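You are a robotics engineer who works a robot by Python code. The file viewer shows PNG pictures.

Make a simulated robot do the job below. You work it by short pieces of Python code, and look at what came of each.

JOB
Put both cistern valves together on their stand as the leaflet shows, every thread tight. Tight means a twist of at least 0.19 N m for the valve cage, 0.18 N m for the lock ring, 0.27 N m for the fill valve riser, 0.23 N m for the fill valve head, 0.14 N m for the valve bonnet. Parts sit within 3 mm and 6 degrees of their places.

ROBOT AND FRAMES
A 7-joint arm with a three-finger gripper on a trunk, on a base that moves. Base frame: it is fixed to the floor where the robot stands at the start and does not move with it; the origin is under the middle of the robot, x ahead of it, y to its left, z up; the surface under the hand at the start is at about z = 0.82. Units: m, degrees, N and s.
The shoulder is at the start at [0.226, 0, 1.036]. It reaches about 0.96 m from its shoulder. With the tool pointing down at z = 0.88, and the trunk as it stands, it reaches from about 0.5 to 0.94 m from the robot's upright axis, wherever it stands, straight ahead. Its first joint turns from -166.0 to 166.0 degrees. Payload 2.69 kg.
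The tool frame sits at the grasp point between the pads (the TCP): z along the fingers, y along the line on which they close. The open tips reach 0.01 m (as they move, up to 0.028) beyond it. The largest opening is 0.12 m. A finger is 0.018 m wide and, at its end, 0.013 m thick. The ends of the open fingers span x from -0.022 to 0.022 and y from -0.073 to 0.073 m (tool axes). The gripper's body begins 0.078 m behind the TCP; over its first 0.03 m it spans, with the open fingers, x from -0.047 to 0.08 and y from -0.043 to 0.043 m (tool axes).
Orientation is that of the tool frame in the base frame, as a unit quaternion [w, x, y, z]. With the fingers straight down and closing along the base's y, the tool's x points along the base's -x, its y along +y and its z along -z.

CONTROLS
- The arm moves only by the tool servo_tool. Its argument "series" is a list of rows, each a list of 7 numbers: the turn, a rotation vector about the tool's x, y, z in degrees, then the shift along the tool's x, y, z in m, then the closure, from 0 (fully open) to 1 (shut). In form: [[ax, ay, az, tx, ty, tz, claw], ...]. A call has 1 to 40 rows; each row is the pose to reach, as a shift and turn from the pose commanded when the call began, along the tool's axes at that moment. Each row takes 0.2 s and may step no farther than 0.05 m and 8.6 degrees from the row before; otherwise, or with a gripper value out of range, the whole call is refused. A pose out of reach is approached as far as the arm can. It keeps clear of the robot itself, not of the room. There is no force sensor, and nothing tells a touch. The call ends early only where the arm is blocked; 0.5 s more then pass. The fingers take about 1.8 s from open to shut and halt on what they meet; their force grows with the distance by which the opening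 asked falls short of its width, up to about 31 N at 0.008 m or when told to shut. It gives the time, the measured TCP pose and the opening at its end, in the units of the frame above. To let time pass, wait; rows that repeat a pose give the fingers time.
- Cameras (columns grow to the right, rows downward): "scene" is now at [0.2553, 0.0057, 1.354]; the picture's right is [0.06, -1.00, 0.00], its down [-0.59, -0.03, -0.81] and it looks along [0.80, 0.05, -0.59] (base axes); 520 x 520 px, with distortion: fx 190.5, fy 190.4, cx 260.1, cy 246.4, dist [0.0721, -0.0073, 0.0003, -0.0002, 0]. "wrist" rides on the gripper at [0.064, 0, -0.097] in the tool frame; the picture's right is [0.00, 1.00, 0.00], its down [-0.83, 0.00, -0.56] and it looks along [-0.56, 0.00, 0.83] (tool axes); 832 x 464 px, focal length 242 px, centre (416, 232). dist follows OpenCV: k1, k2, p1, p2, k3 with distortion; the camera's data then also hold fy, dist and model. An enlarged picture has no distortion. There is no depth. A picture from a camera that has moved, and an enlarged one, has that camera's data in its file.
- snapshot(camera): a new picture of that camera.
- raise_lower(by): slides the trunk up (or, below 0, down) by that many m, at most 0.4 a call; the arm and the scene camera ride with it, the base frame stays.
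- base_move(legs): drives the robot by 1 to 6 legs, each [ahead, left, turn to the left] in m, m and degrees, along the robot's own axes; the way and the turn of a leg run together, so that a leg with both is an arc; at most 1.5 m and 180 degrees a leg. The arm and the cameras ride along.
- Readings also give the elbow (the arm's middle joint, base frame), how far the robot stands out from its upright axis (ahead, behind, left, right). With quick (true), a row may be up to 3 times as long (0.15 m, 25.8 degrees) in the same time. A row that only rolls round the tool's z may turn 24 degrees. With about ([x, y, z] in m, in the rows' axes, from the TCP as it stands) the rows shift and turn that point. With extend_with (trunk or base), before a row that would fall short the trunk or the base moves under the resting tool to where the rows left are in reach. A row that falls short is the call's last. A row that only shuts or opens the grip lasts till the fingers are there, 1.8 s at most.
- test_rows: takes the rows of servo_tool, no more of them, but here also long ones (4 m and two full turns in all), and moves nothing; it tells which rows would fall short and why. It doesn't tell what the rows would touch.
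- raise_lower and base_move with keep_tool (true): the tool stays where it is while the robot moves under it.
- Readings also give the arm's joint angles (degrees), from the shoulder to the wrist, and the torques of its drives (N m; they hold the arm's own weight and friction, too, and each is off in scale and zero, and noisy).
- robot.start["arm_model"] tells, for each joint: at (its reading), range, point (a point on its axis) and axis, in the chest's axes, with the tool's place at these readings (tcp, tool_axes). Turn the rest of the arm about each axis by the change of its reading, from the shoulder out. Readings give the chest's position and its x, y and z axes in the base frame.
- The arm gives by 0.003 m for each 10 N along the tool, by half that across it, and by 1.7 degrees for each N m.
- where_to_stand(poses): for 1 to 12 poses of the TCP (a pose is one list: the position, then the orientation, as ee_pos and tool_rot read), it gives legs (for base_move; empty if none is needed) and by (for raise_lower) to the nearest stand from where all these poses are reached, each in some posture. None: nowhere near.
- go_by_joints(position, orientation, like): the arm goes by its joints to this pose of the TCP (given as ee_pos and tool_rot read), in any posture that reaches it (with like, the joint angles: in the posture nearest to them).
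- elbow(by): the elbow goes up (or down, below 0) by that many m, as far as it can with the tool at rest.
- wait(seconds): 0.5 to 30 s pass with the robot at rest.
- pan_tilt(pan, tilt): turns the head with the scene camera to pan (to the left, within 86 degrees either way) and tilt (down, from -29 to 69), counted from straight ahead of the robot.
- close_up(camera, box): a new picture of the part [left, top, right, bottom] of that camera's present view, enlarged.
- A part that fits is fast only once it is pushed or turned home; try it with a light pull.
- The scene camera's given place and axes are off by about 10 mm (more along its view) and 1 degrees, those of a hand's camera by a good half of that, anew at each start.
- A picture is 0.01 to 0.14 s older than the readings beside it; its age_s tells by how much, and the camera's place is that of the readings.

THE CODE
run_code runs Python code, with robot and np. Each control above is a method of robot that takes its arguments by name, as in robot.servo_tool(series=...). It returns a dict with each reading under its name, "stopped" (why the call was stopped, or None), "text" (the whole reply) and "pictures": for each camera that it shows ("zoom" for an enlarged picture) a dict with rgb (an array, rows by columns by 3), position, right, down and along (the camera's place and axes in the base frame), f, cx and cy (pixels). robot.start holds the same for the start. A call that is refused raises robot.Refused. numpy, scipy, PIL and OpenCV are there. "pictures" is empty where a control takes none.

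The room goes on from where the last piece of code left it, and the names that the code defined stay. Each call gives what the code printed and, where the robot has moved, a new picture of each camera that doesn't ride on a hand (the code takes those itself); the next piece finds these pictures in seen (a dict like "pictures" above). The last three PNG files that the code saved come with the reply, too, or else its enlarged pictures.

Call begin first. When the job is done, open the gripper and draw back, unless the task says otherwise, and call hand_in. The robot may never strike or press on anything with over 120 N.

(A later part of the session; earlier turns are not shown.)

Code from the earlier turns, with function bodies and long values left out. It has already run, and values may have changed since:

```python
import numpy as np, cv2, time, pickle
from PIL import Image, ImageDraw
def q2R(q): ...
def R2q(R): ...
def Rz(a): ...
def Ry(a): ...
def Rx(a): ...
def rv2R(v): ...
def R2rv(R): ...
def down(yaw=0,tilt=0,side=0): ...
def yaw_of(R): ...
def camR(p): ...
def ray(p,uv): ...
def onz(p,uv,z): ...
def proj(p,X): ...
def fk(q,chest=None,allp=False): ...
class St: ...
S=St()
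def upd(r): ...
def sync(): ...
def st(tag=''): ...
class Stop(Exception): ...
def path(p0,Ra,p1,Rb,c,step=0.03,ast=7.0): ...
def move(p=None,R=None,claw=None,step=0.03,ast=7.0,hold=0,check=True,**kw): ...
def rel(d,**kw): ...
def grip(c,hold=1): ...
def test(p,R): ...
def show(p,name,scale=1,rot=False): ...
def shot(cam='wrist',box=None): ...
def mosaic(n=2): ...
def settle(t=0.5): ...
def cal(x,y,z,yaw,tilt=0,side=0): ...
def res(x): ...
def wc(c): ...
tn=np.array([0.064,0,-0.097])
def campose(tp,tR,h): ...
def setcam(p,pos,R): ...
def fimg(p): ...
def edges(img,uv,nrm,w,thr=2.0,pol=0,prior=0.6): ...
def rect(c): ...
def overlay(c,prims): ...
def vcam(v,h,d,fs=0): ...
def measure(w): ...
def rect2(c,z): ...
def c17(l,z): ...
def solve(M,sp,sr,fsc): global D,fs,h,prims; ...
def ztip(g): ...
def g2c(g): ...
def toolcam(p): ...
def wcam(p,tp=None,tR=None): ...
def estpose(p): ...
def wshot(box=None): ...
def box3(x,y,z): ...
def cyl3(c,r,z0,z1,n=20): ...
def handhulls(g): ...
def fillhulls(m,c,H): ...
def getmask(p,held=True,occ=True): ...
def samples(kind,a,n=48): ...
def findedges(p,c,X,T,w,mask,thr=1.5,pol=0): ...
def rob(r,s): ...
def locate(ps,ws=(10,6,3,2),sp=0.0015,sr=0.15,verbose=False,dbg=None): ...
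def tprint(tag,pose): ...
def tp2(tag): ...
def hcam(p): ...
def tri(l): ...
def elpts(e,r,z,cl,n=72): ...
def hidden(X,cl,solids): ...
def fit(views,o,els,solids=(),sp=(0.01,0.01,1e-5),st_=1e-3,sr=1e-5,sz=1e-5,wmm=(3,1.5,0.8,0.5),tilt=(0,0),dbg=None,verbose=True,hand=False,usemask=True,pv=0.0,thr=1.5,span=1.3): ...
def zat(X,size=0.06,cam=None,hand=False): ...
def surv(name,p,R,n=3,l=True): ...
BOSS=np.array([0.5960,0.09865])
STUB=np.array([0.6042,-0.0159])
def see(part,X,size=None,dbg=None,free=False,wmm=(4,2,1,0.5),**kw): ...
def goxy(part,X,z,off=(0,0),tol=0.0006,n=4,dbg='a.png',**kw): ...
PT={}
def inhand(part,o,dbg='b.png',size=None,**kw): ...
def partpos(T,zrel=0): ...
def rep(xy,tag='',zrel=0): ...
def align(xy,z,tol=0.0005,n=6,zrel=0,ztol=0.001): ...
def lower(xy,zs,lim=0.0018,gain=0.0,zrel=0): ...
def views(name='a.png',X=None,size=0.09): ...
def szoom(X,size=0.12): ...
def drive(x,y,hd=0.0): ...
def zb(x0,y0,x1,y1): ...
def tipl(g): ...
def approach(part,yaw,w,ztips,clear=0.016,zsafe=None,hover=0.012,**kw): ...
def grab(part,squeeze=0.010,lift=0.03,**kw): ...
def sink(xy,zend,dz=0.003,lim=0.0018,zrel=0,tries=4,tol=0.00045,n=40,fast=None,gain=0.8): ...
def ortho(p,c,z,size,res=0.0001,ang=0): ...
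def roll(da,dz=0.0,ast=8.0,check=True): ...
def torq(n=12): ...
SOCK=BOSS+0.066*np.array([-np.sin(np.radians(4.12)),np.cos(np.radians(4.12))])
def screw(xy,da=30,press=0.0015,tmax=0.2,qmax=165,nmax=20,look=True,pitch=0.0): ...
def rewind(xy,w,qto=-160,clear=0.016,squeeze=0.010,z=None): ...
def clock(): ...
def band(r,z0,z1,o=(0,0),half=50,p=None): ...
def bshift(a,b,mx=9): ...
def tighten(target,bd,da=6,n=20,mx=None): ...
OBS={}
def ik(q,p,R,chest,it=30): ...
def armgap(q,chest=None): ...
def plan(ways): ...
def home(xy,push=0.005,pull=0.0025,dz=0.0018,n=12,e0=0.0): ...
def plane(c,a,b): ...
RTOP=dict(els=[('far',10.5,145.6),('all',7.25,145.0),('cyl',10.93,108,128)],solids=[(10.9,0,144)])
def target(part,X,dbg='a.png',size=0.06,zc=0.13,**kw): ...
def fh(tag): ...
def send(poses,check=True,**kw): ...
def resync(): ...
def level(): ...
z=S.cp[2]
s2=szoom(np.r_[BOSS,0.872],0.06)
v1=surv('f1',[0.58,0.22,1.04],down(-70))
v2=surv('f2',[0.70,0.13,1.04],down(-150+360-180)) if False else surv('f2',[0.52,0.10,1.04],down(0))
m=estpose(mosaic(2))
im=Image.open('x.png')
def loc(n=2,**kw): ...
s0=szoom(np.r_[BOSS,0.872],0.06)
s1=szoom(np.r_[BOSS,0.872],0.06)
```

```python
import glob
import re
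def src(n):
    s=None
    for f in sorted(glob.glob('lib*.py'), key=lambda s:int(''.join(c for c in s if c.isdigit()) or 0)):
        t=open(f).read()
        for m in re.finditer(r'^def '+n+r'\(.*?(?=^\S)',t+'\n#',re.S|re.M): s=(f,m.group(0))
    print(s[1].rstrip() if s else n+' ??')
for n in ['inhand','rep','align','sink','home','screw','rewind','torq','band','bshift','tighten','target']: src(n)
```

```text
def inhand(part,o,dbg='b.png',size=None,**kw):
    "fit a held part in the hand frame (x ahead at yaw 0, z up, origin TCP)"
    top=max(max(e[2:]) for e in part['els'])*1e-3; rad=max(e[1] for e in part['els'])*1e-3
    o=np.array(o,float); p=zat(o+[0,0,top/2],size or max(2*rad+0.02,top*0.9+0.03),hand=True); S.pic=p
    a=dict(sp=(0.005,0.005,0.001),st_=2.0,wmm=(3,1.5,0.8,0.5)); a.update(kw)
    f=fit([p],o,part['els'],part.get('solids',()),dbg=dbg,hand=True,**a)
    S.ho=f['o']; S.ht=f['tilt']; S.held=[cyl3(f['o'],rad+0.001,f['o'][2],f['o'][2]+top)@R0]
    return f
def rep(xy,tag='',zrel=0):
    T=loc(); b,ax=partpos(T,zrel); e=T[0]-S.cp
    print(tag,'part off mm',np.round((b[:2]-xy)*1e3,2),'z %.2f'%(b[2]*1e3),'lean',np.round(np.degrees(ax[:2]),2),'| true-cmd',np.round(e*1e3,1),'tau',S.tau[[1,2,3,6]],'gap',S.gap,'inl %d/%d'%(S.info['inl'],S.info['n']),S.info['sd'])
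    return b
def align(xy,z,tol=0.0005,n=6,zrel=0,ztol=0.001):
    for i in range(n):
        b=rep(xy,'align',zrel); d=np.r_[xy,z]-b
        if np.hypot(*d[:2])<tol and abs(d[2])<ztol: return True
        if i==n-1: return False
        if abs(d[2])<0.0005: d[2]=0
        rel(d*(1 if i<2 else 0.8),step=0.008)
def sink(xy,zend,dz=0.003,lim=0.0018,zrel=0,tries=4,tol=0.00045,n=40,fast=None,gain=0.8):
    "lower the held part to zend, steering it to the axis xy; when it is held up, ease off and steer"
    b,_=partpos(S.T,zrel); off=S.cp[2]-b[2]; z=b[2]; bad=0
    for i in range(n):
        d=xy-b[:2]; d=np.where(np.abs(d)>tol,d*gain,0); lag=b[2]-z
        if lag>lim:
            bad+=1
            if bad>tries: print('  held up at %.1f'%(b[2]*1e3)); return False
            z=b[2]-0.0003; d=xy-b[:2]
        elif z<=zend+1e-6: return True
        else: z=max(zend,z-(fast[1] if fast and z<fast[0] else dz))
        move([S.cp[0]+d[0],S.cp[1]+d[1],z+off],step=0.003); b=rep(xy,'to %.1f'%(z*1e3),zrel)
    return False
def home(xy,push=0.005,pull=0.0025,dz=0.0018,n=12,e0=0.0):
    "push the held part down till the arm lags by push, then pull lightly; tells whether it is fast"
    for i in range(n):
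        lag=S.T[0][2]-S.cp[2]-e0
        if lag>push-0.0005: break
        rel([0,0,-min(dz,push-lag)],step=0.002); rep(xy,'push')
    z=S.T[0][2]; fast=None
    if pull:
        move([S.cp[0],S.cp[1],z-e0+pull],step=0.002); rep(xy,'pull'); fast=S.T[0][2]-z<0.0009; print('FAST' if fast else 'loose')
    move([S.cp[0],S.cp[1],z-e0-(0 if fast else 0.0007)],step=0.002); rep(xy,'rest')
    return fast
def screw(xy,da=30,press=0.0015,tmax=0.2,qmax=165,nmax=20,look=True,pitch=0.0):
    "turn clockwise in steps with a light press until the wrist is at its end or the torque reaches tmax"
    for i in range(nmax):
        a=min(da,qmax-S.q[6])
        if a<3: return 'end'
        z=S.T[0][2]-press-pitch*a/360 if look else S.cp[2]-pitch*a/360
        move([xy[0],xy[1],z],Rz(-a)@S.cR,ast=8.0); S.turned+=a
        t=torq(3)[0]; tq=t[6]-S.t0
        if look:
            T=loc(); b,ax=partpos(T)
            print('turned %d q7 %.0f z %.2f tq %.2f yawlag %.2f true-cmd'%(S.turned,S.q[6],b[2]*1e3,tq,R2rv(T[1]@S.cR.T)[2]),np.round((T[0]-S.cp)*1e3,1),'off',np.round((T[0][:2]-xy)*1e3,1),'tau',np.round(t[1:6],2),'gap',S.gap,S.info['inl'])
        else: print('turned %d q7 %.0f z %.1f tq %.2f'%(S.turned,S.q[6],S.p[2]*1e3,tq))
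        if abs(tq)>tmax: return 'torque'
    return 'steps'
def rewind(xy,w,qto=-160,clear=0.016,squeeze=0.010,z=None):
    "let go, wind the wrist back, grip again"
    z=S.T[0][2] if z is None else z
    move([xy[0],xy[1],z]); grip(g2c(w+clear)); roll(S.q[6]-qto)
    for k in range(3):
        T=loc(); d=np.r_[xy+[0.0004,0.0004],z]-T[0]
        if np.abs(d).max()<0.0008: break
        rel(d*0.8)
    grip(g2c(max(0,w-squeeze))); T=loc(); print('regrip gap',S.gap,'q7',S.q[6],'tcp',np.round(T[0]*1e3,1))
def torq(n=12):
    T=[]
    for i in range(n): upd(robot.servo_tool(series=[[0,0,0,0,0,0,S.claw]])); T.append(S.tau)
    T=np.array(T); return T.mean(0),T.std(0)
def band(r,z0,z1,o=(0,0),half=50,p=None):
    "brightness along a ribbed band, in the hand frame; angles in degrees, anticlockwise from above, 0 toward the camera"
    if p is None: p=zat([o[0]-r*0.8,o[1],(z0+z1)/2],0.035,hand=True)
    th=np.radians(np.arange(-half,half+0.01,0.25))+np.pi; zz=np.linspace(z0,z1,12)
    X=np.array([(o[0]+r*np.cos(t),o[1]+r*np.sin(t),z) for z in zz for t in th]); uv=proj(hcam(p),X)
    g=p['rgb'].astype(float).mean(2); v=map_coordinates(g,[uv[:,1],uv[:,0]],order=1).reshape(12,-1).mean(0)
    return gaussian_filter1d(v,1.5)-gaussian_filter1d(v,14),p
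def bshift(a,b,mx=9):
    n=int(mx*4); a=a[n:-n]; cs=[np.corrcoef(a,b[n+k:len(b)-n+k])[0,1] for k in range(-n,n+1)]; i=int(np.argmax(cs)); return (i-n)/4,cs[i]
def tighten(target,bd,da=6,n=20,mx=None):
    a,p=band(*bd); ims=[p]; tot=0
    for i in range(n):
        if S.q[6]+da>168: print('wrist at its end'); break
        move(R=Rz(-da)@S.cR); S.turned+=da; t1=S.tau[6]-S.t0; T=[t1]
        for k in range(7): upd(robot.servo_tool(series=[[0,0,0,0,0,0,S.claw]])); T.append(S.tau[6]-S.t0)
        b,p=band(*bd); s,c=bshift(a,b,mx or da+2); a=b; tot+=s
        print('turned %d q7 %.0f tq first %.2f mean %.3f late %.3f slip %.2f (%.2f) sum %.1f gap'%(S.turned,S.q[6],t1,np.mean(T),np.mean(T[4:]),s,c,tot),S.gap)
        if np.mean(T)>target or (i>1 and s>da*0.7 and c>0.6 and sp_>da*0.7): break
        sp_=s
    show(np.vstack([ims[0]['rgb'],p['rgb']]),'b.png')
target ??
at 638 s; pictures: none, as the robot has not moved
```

```python
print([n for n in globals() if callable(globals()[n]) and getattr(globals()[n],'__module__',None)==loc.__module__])
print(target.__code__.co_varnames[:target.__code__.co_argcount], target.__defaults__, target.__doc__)
print(RTOP); print(OBS); print({k:(v.get('o'),v.get('els')) for k,v in PT.items()})
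grip(g2c(0.04)); S.held=[]
move([S.cp[0],S.cp[1],1.05],step=0.015); settle(); resync(); st()
T=loc(); tprint('up',T)
show(S.m['rgb'],'a.png',0.5)
```

```text
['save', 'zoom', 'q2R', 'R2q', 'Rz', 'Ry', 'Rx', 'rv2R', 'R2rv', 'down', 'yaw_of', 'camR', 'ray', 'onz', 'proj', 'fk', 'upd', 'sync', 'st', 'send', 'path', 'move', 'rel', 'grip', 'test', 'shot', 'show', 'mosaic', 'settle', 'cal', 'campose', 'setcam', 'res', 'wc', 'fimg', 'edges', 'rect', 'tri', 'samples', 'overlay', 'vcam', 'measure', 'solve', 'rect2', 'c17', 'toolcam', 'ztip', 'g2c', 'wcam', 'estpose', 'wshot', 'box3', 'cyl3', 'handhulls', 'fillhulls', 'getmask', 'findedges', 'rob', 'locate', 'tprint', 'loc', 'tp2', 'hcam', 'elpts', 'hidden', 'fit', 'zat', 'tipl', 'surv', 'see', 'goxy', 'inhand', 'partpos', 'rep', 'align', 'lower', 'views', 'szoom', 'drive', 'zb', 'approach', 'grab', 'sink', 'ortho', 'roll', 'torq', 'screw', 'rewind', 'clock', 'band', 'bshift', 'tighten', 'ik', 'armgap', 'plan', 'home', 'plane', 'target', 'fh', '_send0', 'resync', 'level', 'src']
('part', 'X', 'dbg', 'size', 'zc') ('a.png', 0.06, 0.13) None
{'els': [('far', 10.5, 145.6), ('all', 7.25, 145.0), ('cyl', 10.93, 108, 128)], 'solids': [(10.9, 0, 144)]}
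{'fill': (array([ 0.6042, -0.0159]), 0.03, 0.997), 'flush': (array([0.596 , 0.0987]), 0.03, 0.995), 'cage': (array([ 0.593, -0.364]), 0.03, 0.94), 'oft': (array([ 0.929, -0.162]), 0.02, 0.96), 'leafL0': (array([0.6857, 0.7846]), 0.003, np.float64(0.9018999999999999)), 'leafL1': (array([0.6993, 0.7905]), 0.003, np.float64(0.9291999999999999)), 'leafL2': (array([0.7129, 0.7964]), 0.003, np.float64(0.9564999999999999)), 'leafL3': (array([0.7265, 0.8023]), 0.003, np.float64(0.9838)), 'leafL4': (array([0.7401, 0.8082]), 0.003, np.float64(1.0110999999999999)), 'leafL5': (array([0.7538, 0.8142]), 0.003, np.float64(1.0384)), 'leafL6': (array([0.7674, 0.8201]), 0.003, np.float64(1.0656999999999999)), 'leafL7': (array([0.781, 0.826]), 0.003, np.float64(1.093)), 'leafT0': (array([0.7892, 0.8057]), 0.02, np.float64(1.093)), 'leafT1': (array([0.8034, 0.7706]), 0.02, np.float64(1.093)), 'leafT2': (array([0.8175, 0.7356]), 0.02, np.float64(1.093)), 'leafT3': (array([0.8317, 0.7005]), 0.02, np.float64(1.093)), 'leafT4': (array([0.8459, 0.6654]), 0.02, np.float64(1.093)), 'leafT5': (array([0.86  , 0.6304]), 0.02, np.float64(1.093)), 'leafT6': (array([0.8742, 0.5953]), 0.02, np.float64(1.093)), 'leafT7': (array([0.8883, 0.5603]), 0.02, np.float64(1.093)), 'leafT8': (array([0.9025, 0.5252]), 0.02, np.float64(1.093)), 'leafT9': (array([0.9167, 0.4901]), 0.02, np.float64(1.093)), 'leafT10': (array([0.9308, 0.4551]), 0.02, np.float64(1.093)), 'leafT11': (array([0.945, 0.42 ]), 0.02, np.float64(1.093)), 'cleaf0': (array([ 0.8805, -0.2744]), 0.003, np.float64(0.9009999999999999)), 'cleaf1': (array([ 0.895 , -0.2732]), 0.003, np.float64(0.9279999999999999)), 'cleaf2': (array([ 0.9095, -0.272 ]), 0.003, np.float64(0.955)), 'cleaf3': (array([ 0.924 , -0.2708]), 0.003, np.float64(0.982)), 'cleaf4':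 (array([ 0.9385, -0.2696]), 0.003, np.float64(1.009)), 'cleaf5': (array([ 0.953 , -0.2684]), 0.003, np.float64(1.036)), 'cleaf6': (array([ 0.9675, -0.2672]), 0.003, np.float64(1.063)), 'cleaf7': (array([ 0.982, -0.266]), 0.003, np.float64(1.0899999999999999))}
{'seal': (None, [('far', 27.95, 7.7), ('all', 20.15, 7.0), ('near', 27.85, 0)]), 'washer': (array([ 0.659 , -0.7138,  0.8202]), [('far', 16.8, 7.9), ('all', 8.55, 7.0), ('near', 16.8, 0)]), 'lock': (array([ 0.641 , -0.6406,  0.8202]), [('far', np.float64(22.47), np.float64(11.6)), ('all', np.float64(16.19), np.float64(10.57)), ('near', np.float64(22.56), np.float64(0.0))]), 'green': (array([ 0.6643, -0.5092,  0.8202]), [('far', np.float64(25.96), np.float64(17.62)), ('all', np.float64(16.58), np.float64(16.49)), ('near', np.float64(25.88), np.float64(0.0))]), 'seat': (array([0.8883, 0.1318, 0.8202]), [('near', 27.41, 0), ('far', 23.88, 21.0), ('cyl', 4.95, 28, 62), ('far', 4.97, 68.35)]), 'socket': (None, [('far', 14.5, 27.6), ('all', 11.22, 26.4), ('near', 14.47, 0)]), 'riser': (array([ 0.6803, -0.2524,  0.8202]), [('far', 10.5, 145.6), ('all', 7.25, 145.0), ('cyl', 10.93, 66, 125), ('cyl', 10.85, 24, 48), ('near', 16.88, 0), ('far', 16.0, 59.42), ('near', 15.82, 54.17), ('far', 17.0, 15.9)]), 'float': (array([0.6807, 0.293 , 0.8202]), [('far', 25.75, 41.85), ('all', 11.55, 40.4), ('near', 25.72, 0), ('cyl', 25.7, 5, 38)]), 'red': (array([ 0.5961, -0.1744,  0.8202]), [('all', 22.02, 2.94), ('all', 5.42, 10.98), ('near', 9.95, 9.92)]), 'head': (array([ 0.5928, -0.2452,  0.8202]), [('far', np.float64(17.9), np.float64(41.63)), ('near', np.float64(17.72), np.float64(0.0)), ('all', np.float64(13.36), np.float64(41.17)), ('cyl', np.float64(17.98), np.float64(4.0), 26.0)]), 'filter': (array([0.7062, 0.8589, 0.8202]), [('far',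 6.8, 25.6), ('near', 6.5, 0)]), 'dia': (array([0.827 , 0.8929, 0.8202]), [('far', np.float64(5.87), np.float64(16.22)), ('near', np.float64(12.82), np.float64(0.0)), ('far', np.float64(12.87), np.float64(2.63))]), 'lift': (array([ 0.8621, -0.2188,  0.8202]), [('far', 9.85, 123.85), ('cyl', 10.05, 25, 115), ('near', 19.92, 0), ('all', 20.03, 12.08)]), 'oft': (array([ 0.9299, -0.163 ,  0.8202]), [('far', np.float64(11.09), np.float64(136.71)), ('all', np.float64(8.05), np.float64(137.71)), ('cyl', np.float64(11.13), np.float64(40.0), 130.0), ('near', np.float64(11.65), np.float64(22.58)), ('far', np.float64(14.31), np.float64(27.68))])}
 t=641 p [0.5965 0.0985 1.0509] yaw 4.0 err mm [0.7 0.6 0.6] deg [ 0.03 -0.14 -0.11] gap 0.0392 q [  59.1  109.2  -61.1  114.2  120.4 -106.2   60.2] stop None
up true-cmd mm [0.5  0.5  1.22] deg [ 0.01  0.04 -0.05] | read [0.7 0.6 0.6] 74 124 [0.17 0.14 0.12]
at 641 s; pictures: scene, a.png
```

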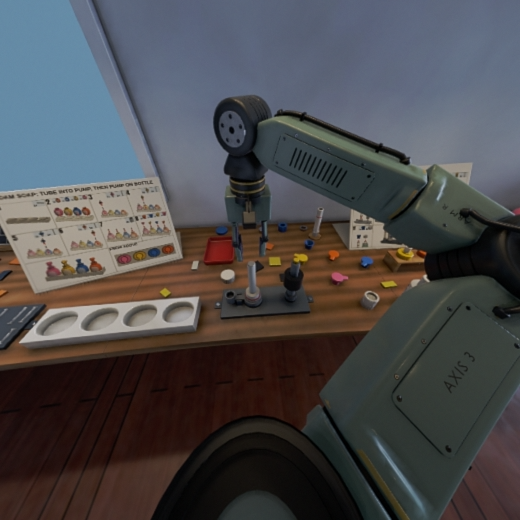

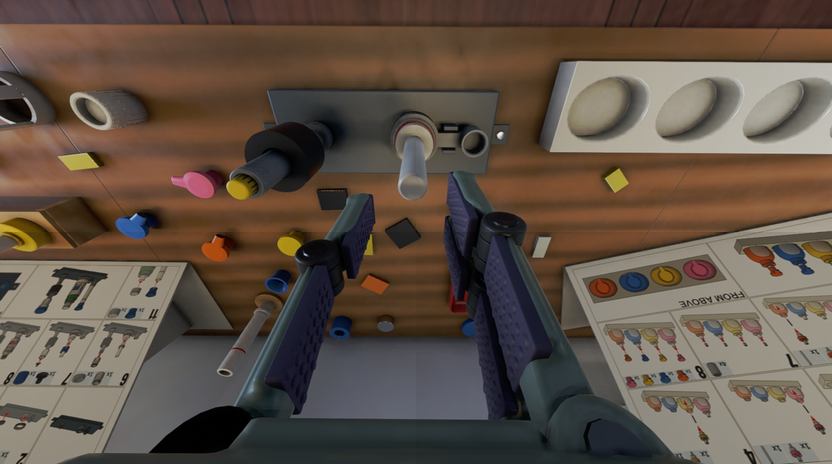

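```python
plan([([0.593,-0.245,1.05],down(4)),([0.593,-0.245,0.90],down(4))])
move([0.593,-0.245,1.05],down(4),claw=g2c(0.1)); st()
m=mosaic(3); show(m['rgb'],'a.png',0.6)
p=zat([0.92,-0.42,0.95],0.3); show(p['rgb'][::-1,::-1].copy(),'b.png',1.6)
```

```text
at [ 0.593 -0.245  1.05 ] q [  87.  102.  -64.   92.  105. -115.    7.] err 0.000 gap (0.239, 'wrist', 'cage')
  at [ 0.593 -0.245  0.9  ] q [  91.   90.  -75.  104.   93. -105.    8.] err 0.000 gap (0.104, 'wrist', 'cage')
  worst (0.104, 'wrist', 'cage')
 t=644 p [ 0.5937 -0.2452  1.0513] yaw 3.9 err mm [ 0.7 -0.2  1.3] deg [-0.23 -0.12 -0.1 ] gap 0.0997 q [  89.7  108.3  -69.3   91.9  109.9 -108.9    4.4] stop None
at 644 s; pictures: scene, a.png, b.png
```

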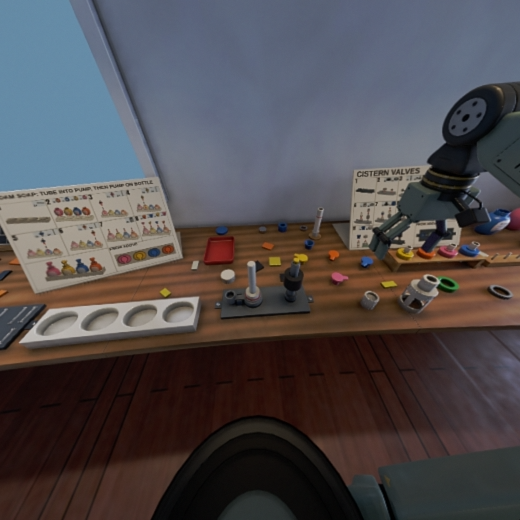

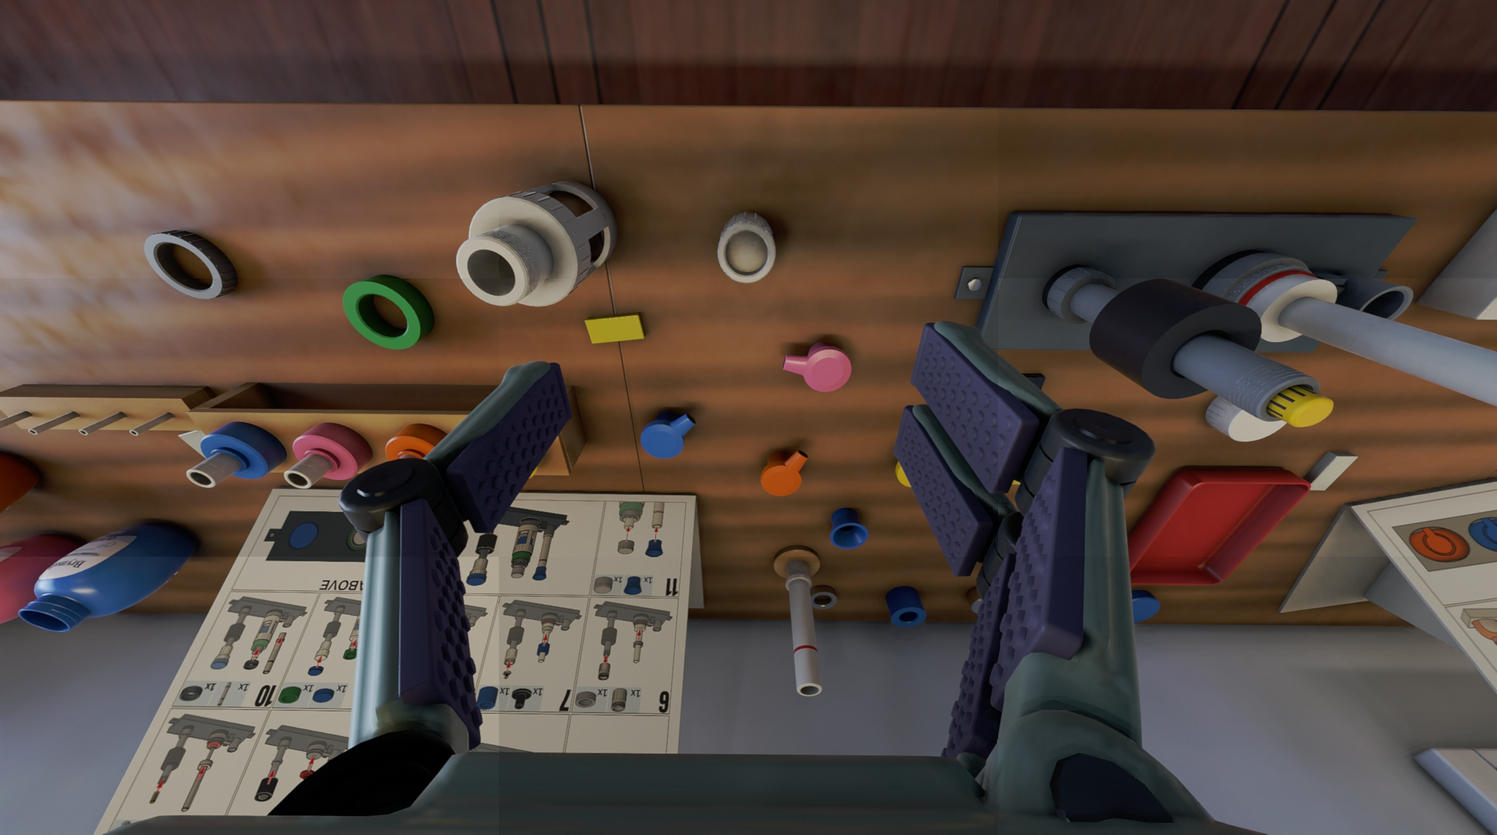

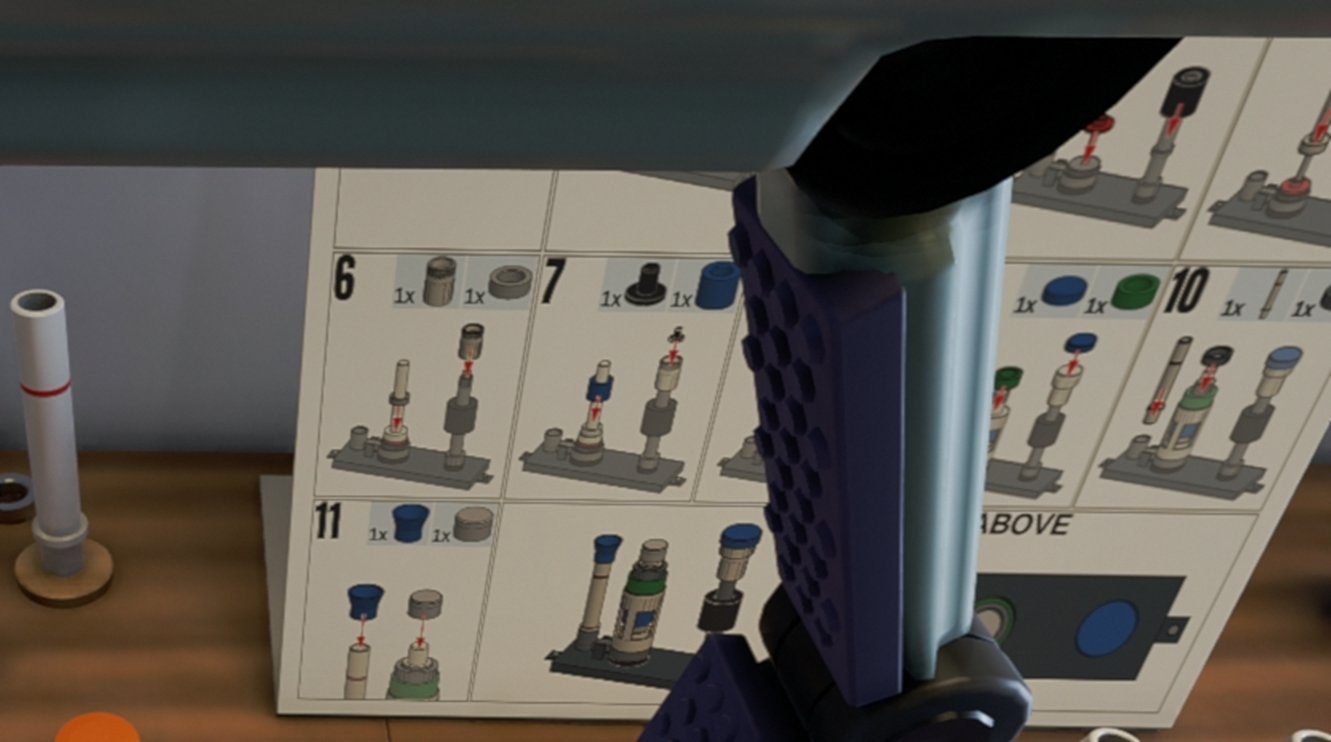

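```python
H=PT['head']; H['els']=[('far',17.9,41.63),('near',17.72,0.0),('all',13.36,41.17),('cyl',17.98,4.0,26.0)]; H['solids']=[(17.7,0,40)] if 'solids' not in H else H['solids']
print(H)
approach(H,4,0.036,0.012)
views('b.png',H['o']+[0,0,0.02],0.09)
```

```text
{'els': [('far', 17.9, 41.63), ('near', 17.72, 0.0), ('all', 13.36, 41.17), ('cyl', 17.98, 4.0, 26.0)], 'o': array([ 0.5928, -0.2452,  0.8202]), 'solids': [(17.7, 0, 40)]}
fit o [ 592.53 -244.37  820.2 ] sd [0.02 0.02 0.  ] tilt [0. 0.] [0. 0.] inl 158/171 med 0.039
    [('far', 17.76, 41.63, 41, 42), ('near', 17.78, 0.0, 24, 26), ('all', 13.34, 41.17, 67, 71), ('cyl', 18.34, 4.0, 26, 32)]
  offset mm [-0.41  1.46 -1.07]
fit o [ 592.69 -245.58  820.2 ] sd [0.02 0.02 0.  ] tilt [0. 0.] [0. 0.] inl 163/172 med 0.043
    [('far', 17.72, 41.63, 40, 41), ('near', 17.69, 0.0, 25, 27), ('all', 13.32, 41.17, 70, 72), ('cyl', 18.26, 4.0, 28, 32)]
  offset mm [0.67 0.27 0.02]
q [ 93.6 100.6 -83.2 104.  101.7 -93.9   7.4] elbow [0.2329, -0.2804, 1.1002]
at 648 s; pictures: scene, a.png, b.png
```

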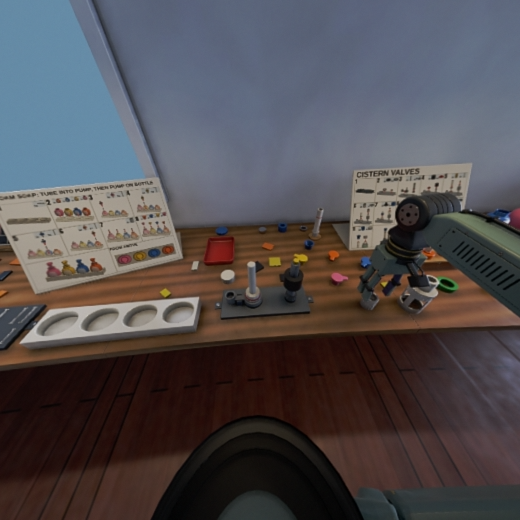

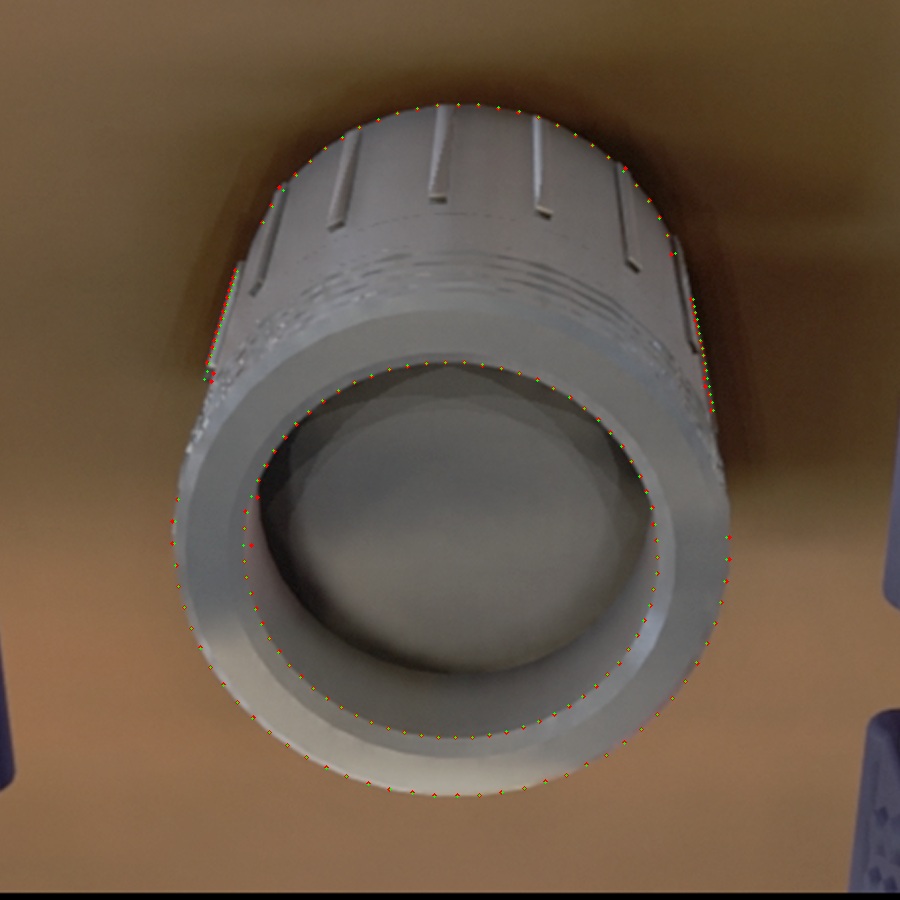

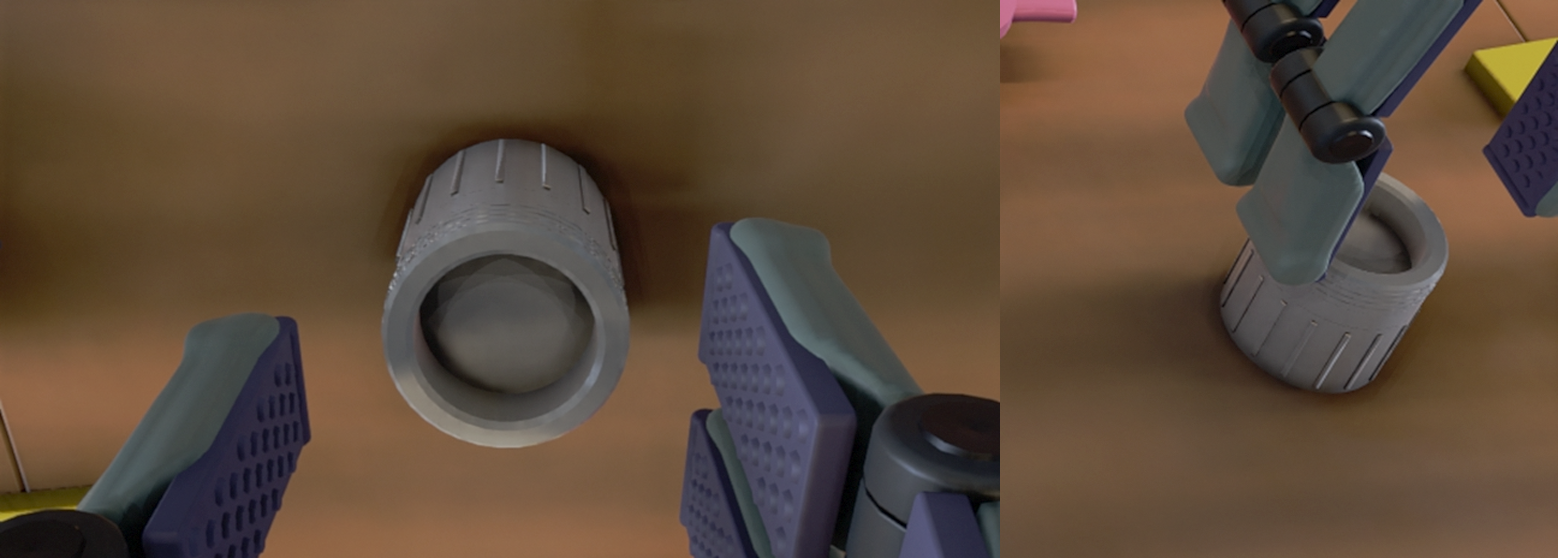

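```python
f=fit([S.pic],H['o'],H['els']+[('far',13.0,31.0)],[],sp=(0.002,0.002,1e-5),sz=[1e-5]*4+[0.004],sr=[2e-4]*4+[1e-4],wmm=(3,1.5,0.8,0.5),dbg='c.png')
H['els']=[('far',17.72,41.63),('near',17.72,0.0),('all',13.33,41.17)]
f=grab(H,lift=0.03)
```

```text
fit o [ 592.69 -245.58  820.2 ] sd [0.02 0.02 0.  ] tilt [0. 0.] [0. 0.] inl 192/209 med 0.041
    [('far', 17.73, 41.63, 41, 41), ('near', 17.69, 0.0, 25, 27), ('all', 13.32, 41.17, 70, 72), ('cyl', 18.25, 4.0, 28, 32), ('far', 13.2, 32.65, 28, 37)]
fit o [ 593.05 -244.68  820.2 ] sd [0.02 0.02 0.  ] tilt [0. 0.] [0. 0.] inl 132/140 med 0.026
    [('far', 17.66, 41.63, 41, 41), ('near', 17.63, 0.0, 24, 27), ('all', 13.3, 41.17, 67, 72)]
  offset mm [ 1.46 -0.75 -1.45]
fit o [ 592.68 -245.49  820.2 ] sd [0.02 0.02 0.  ] tilt [0. 0.] [0. 0.] inl 135/140 med 0.023
    [('far', 17.61, 41.63, 40, 42), ('near', 17.55, 0.0, 26, 27), ('all', 13.26, 41.17, 69, 71)]
  offset mm [-0.82  0.76  0.95]
fit o [ 592.82 -245.03  820.2 ] sd [0.02 0.02 0.  ] tilt [0. 0.] [0. 0.] inl 132/140 med 0.027
    [('far', 17.65, 41.63, 41, 41), ('near', 17.62, 0.0, 25, 27), ('all', 13.29, 41.17, 66, 72)]
  offset mm [ 0.2  -0.29 -0.11]
gap 0.0353
 t=653 p [ 0.5916 -0.245   0.8898] yaw 3.7 err mm [-1.5 -1.3 -0. ] deg [-0.34 -0.13 -0.33] gap 0.0353 q [ 93.6  99.5 -83.8 104.6 100.5 -93.6   7.7] stop None
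fit o [  0.67   0.38 -41.2 ] sd [0.06 0.06 0.08] tilt [0.29 0.  ] [0.09 0.07] inl 116/123 med 0.031
    [('far', 17.72, 41.63, 23, 25), ('near', 17.72, 0.0, 27, 28), ('all', 13.33, 41.17, 66, 70)]
at 653 s; pictures: scene, c.png, a.png, b.png
```

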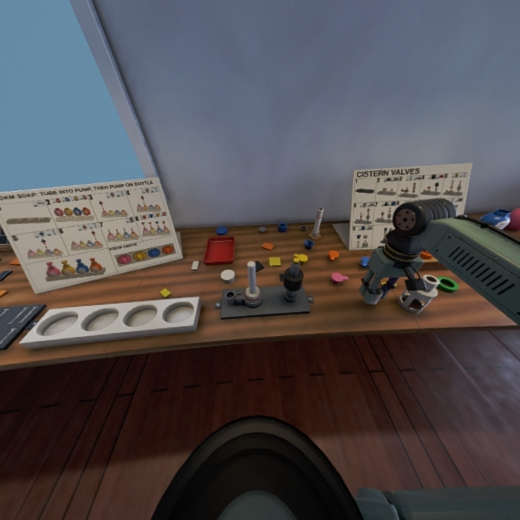

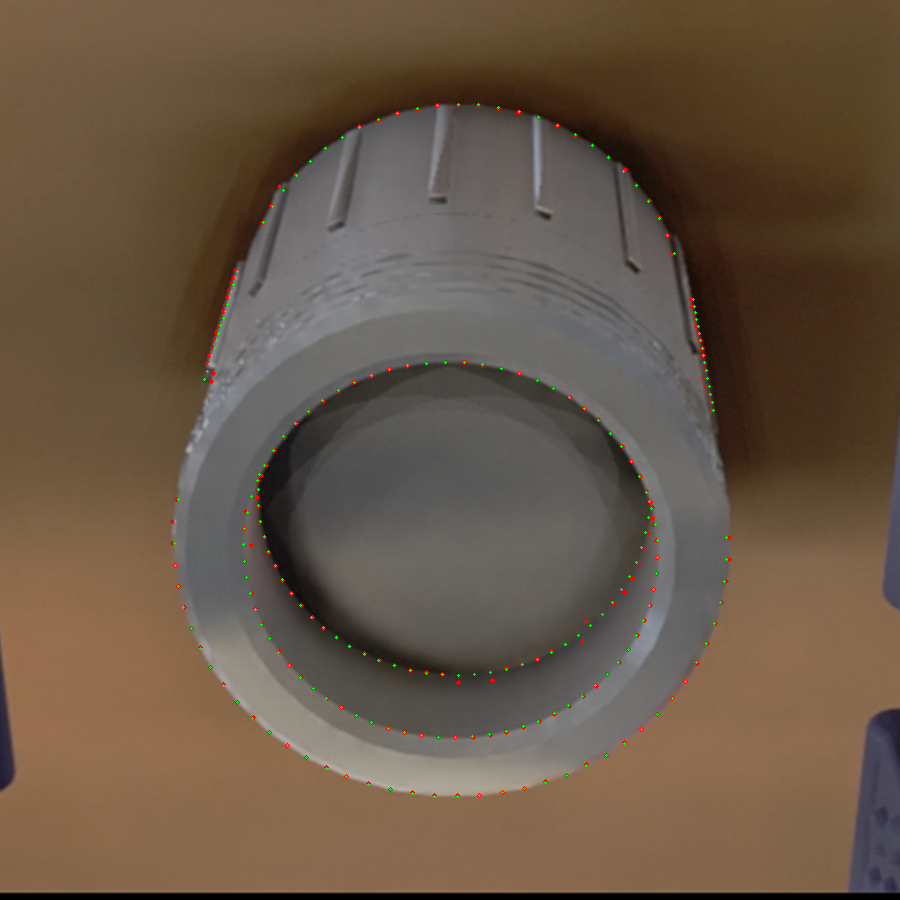

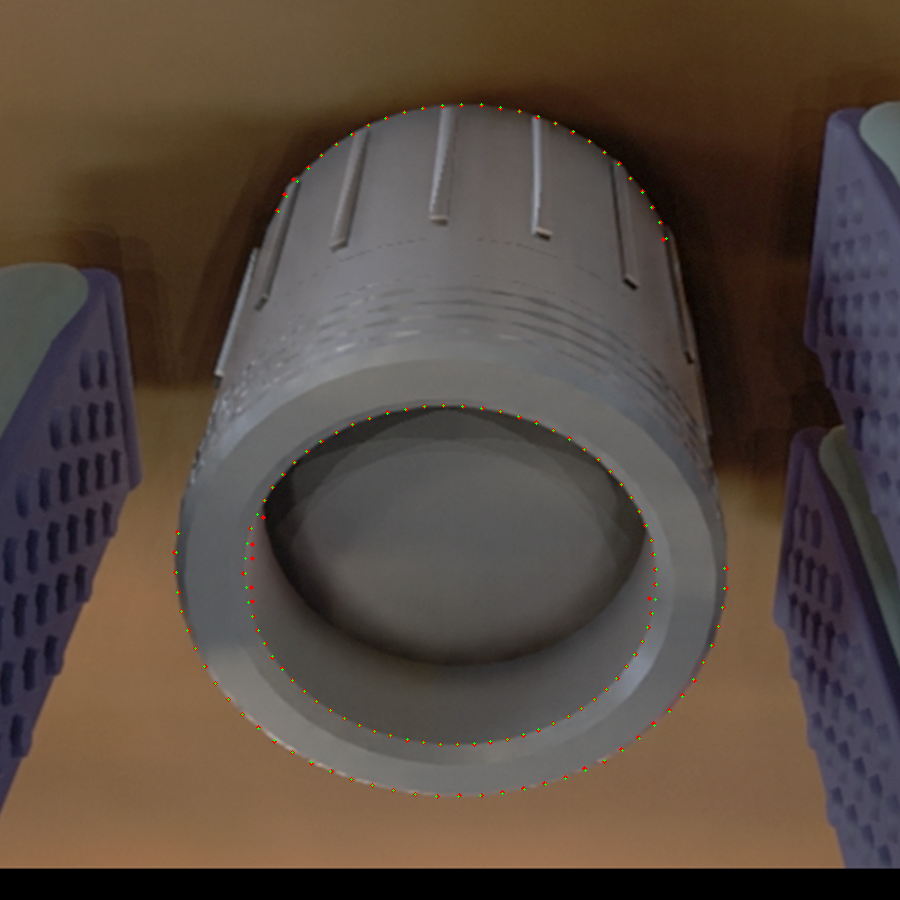

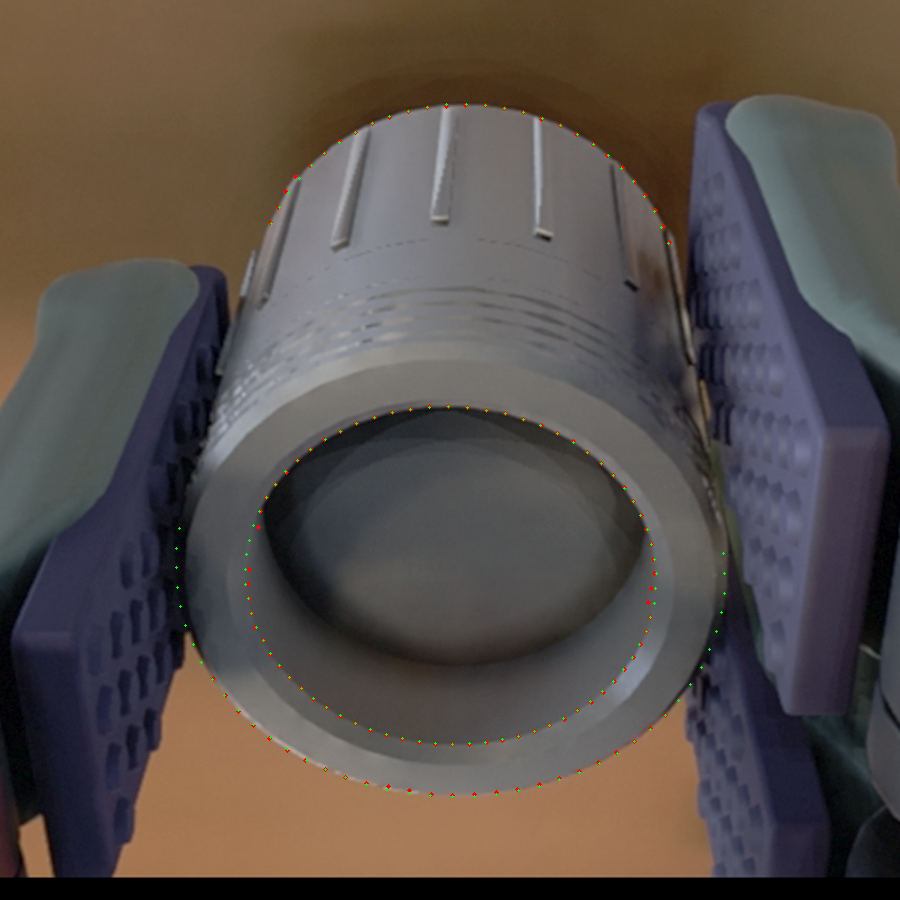

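```python
move([S.cp[0],S.cp[1],1.065],step=0.02)
plan([([STUB[0],STUB[1],1.065],down(4))])
move([STUB[0],STUB[1],1.065],down(4)); settle(); resync()
b=rep(STUB,'over')
print(target(RTOP,np.r_[STUB,0.842]))
views('b.png',np.r_[STUB,1.0],0.1)
```

```text
at [ 0.604 -0.016  1.065] q [ 78. 119. -67. 109. 125. -99.  36.] err 0.000 gap (0.183, 'wrist', 'fill')
  worst (0.183, 'wrist', 'fill')
over part off mm [0.73 2.63] z 1021.88 lean [ 0.04 -0.07] | true-cmd [ 0.7  1.  -0.2] tau [13.62  7.93 -5.62  0.  ] gap 0.0353 inl 71/77 [0.24 0.14 0.14]
fit o [604.2  -15.43 841.61] sd [0.11 0.03 0.34] tilt [0. 0.] [0. 0.] inl 48/50 med 0.022
    [('far', 10.5, 145.6, 0, 0), ('all', 7.25, 145.0, 17, 18), ('cyl', 10.93, 108.0, 31, 32)]
{'o': array([ 0.6042, -0.0154,  0.8416]), 'tilt': array([0., 0.]), 'els': [('far', np.float64(10.5), np.float64(145.6)), ('all', np.float64(7.25), np.float64(145.0)), ('cyl', np.float64(10.93), np.float64(108.0), 128.0)], 'sd': array([0.0001, 0.    , 0.0003, 0.    , 0.    ]), 'inl': 48, 'n': 50}
at 658 s; pictures: scene, a.png, b.png
```

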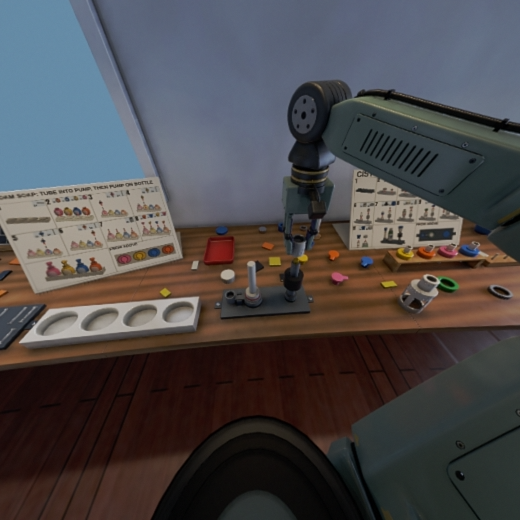

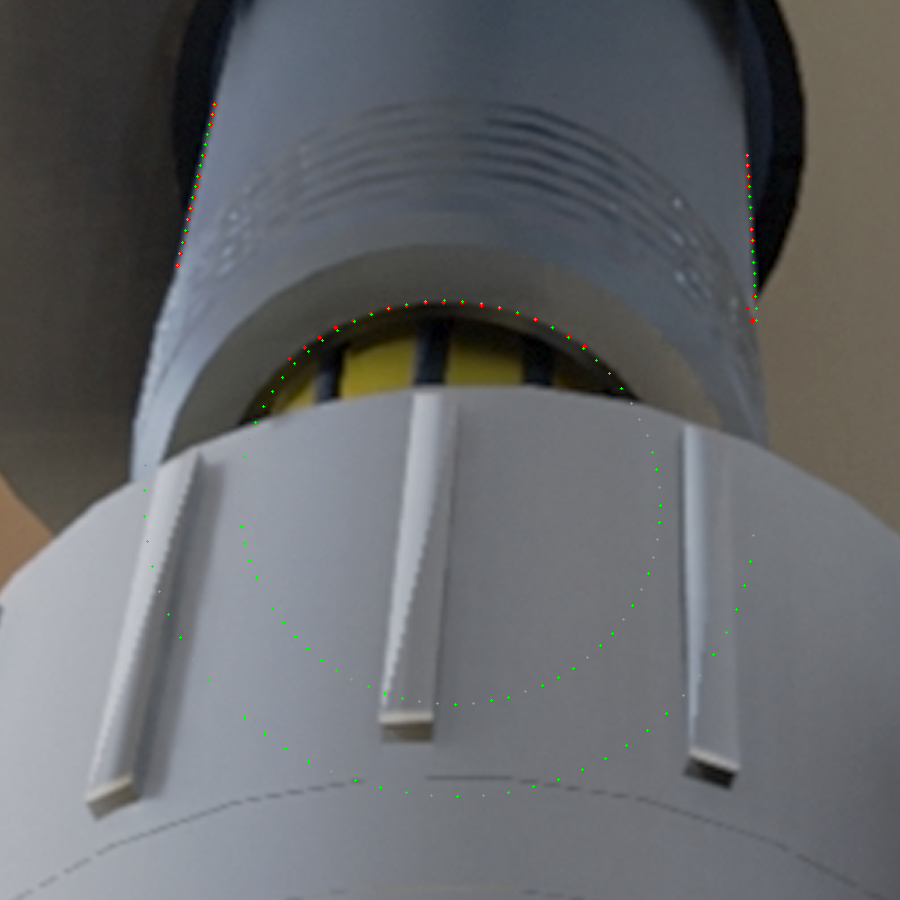

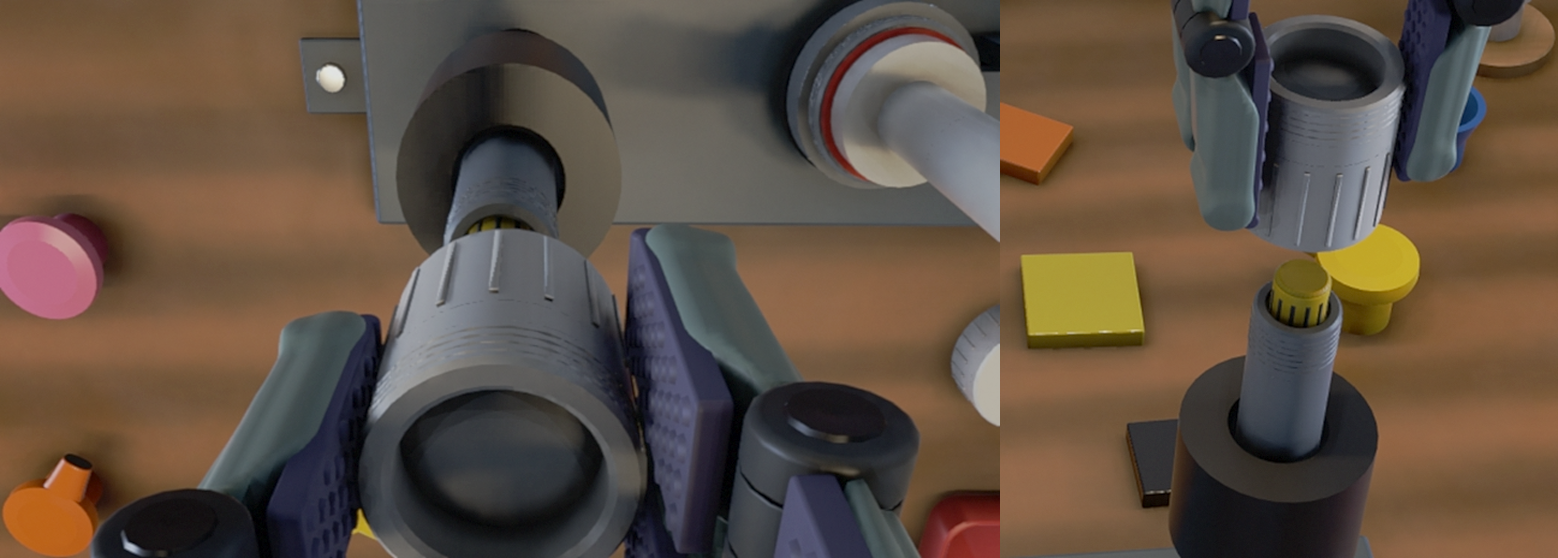

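```python
roll(S.q[6]+158); settle(); st()
b=rep(STUB,'over')
f=target(RTOP,np.r_[STUB,0.842]); 
RT=np.array([0.6042,-0.0155])
align(RT,1.012)
f=target(RTOP,np.r_[STUB,0.842],dbg='b.png')
```

```text
t=664 p [ 0.6029 -0.0164  1.0652] yaw -159.6 err mm [-0.7 -1.9  1.9] deg [-0.    0.11 -0.1 ] gap 0.0353 q [  71.8  107.5  -59.8  108.9  118.4 -110.8 -153.5] stop None
over part off mm [-1.12 -0.34] z 1023.66 lean [-0.05  0.03] | true-cmd [ 0.  -1.3  1.6] tau [15.42  7.93 -4.13 -0.02] gap 0.0353 inl 72/92 [0.15 0.15 0.14]
fit o [605.43 -15.3  841.66] sd [0.1  0.04 0.34] tilt [0. 0.] [0. 0.] inl 50/59 med 0.022
    [('far', 10.5, 145.6, 0, 0), ('all', 7.25, 145.0, 18, 27), ('cyl', 10.93, 108.0, 32, 32)]
align part off mm [-1.15 -0.74] z 1023.67 lean [-0.05  0.03] | true-cmd [ 0.  -1.3  1.6] tau [15.42  7.93 -4.13 -0.02] gap 0.0353 inl 76/91 [0.15 0.15 0.13]
align part off mm [-0.7  -0.22] z 1011.78 lean [-0.06 -0.04] | true-cmd [-0.7 -1.5  1.4] tau [14.11  7.9  -4.27 -0.03] gap 0.0353 inl 64/87 [0.16 0.14 0.13]
align part off mm [0.54 0.05] z 1012.11 lean [-0.02 -0.04] | true-cmd [-0.1 -1.5  1.7] tau [14.2   7.95 -4.32  0.01] gap 0.0353 inl 64/87 [0.16 0.14 0.13]
align part off mm [ 0.71 -0.65] z 1011.98 lean [-0.06  0.03] | true-cmd [ 0.4 -2.1  1.6] tau [14.11  8.43 -4.52  0.01] gap 0.0353 inl 66/84 [0.14 0.14 0.13]
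align part off mm [ 0.61 -0.3 ] z 1011.74 lean [-0.04 -0.07] | true-cmd [ 0.9 -2.3  1.4] tau [15.43  7.89 -4.08  0.03] gap 0.0353 inl 63/87 [0.16 0.14 0.13]
align part off mm [-0.28 -0.05] z 1011.60 lean [-0.04 -0.02] | true-cmd [ 0.5 -2.3  1.2] tau [14.25  8.19 -4.08  0.08] gap 0.0353 inl 63/86 [0.16 0.14 0.13]
fit o [605.21 -15.58 842.  ] sd [0.14 0.05 0.5 ] tilt [0. 0.] [0. 0.] inl 32/32 med 0.009
    [('far', 10.5, 145.6, 0, 0), ('all', 7.25, 145.0, 0, 0), ('cyl', 10.93, 108.0, 32, 32)]
at 667 s; pictures: scene, a.png, b.png
```

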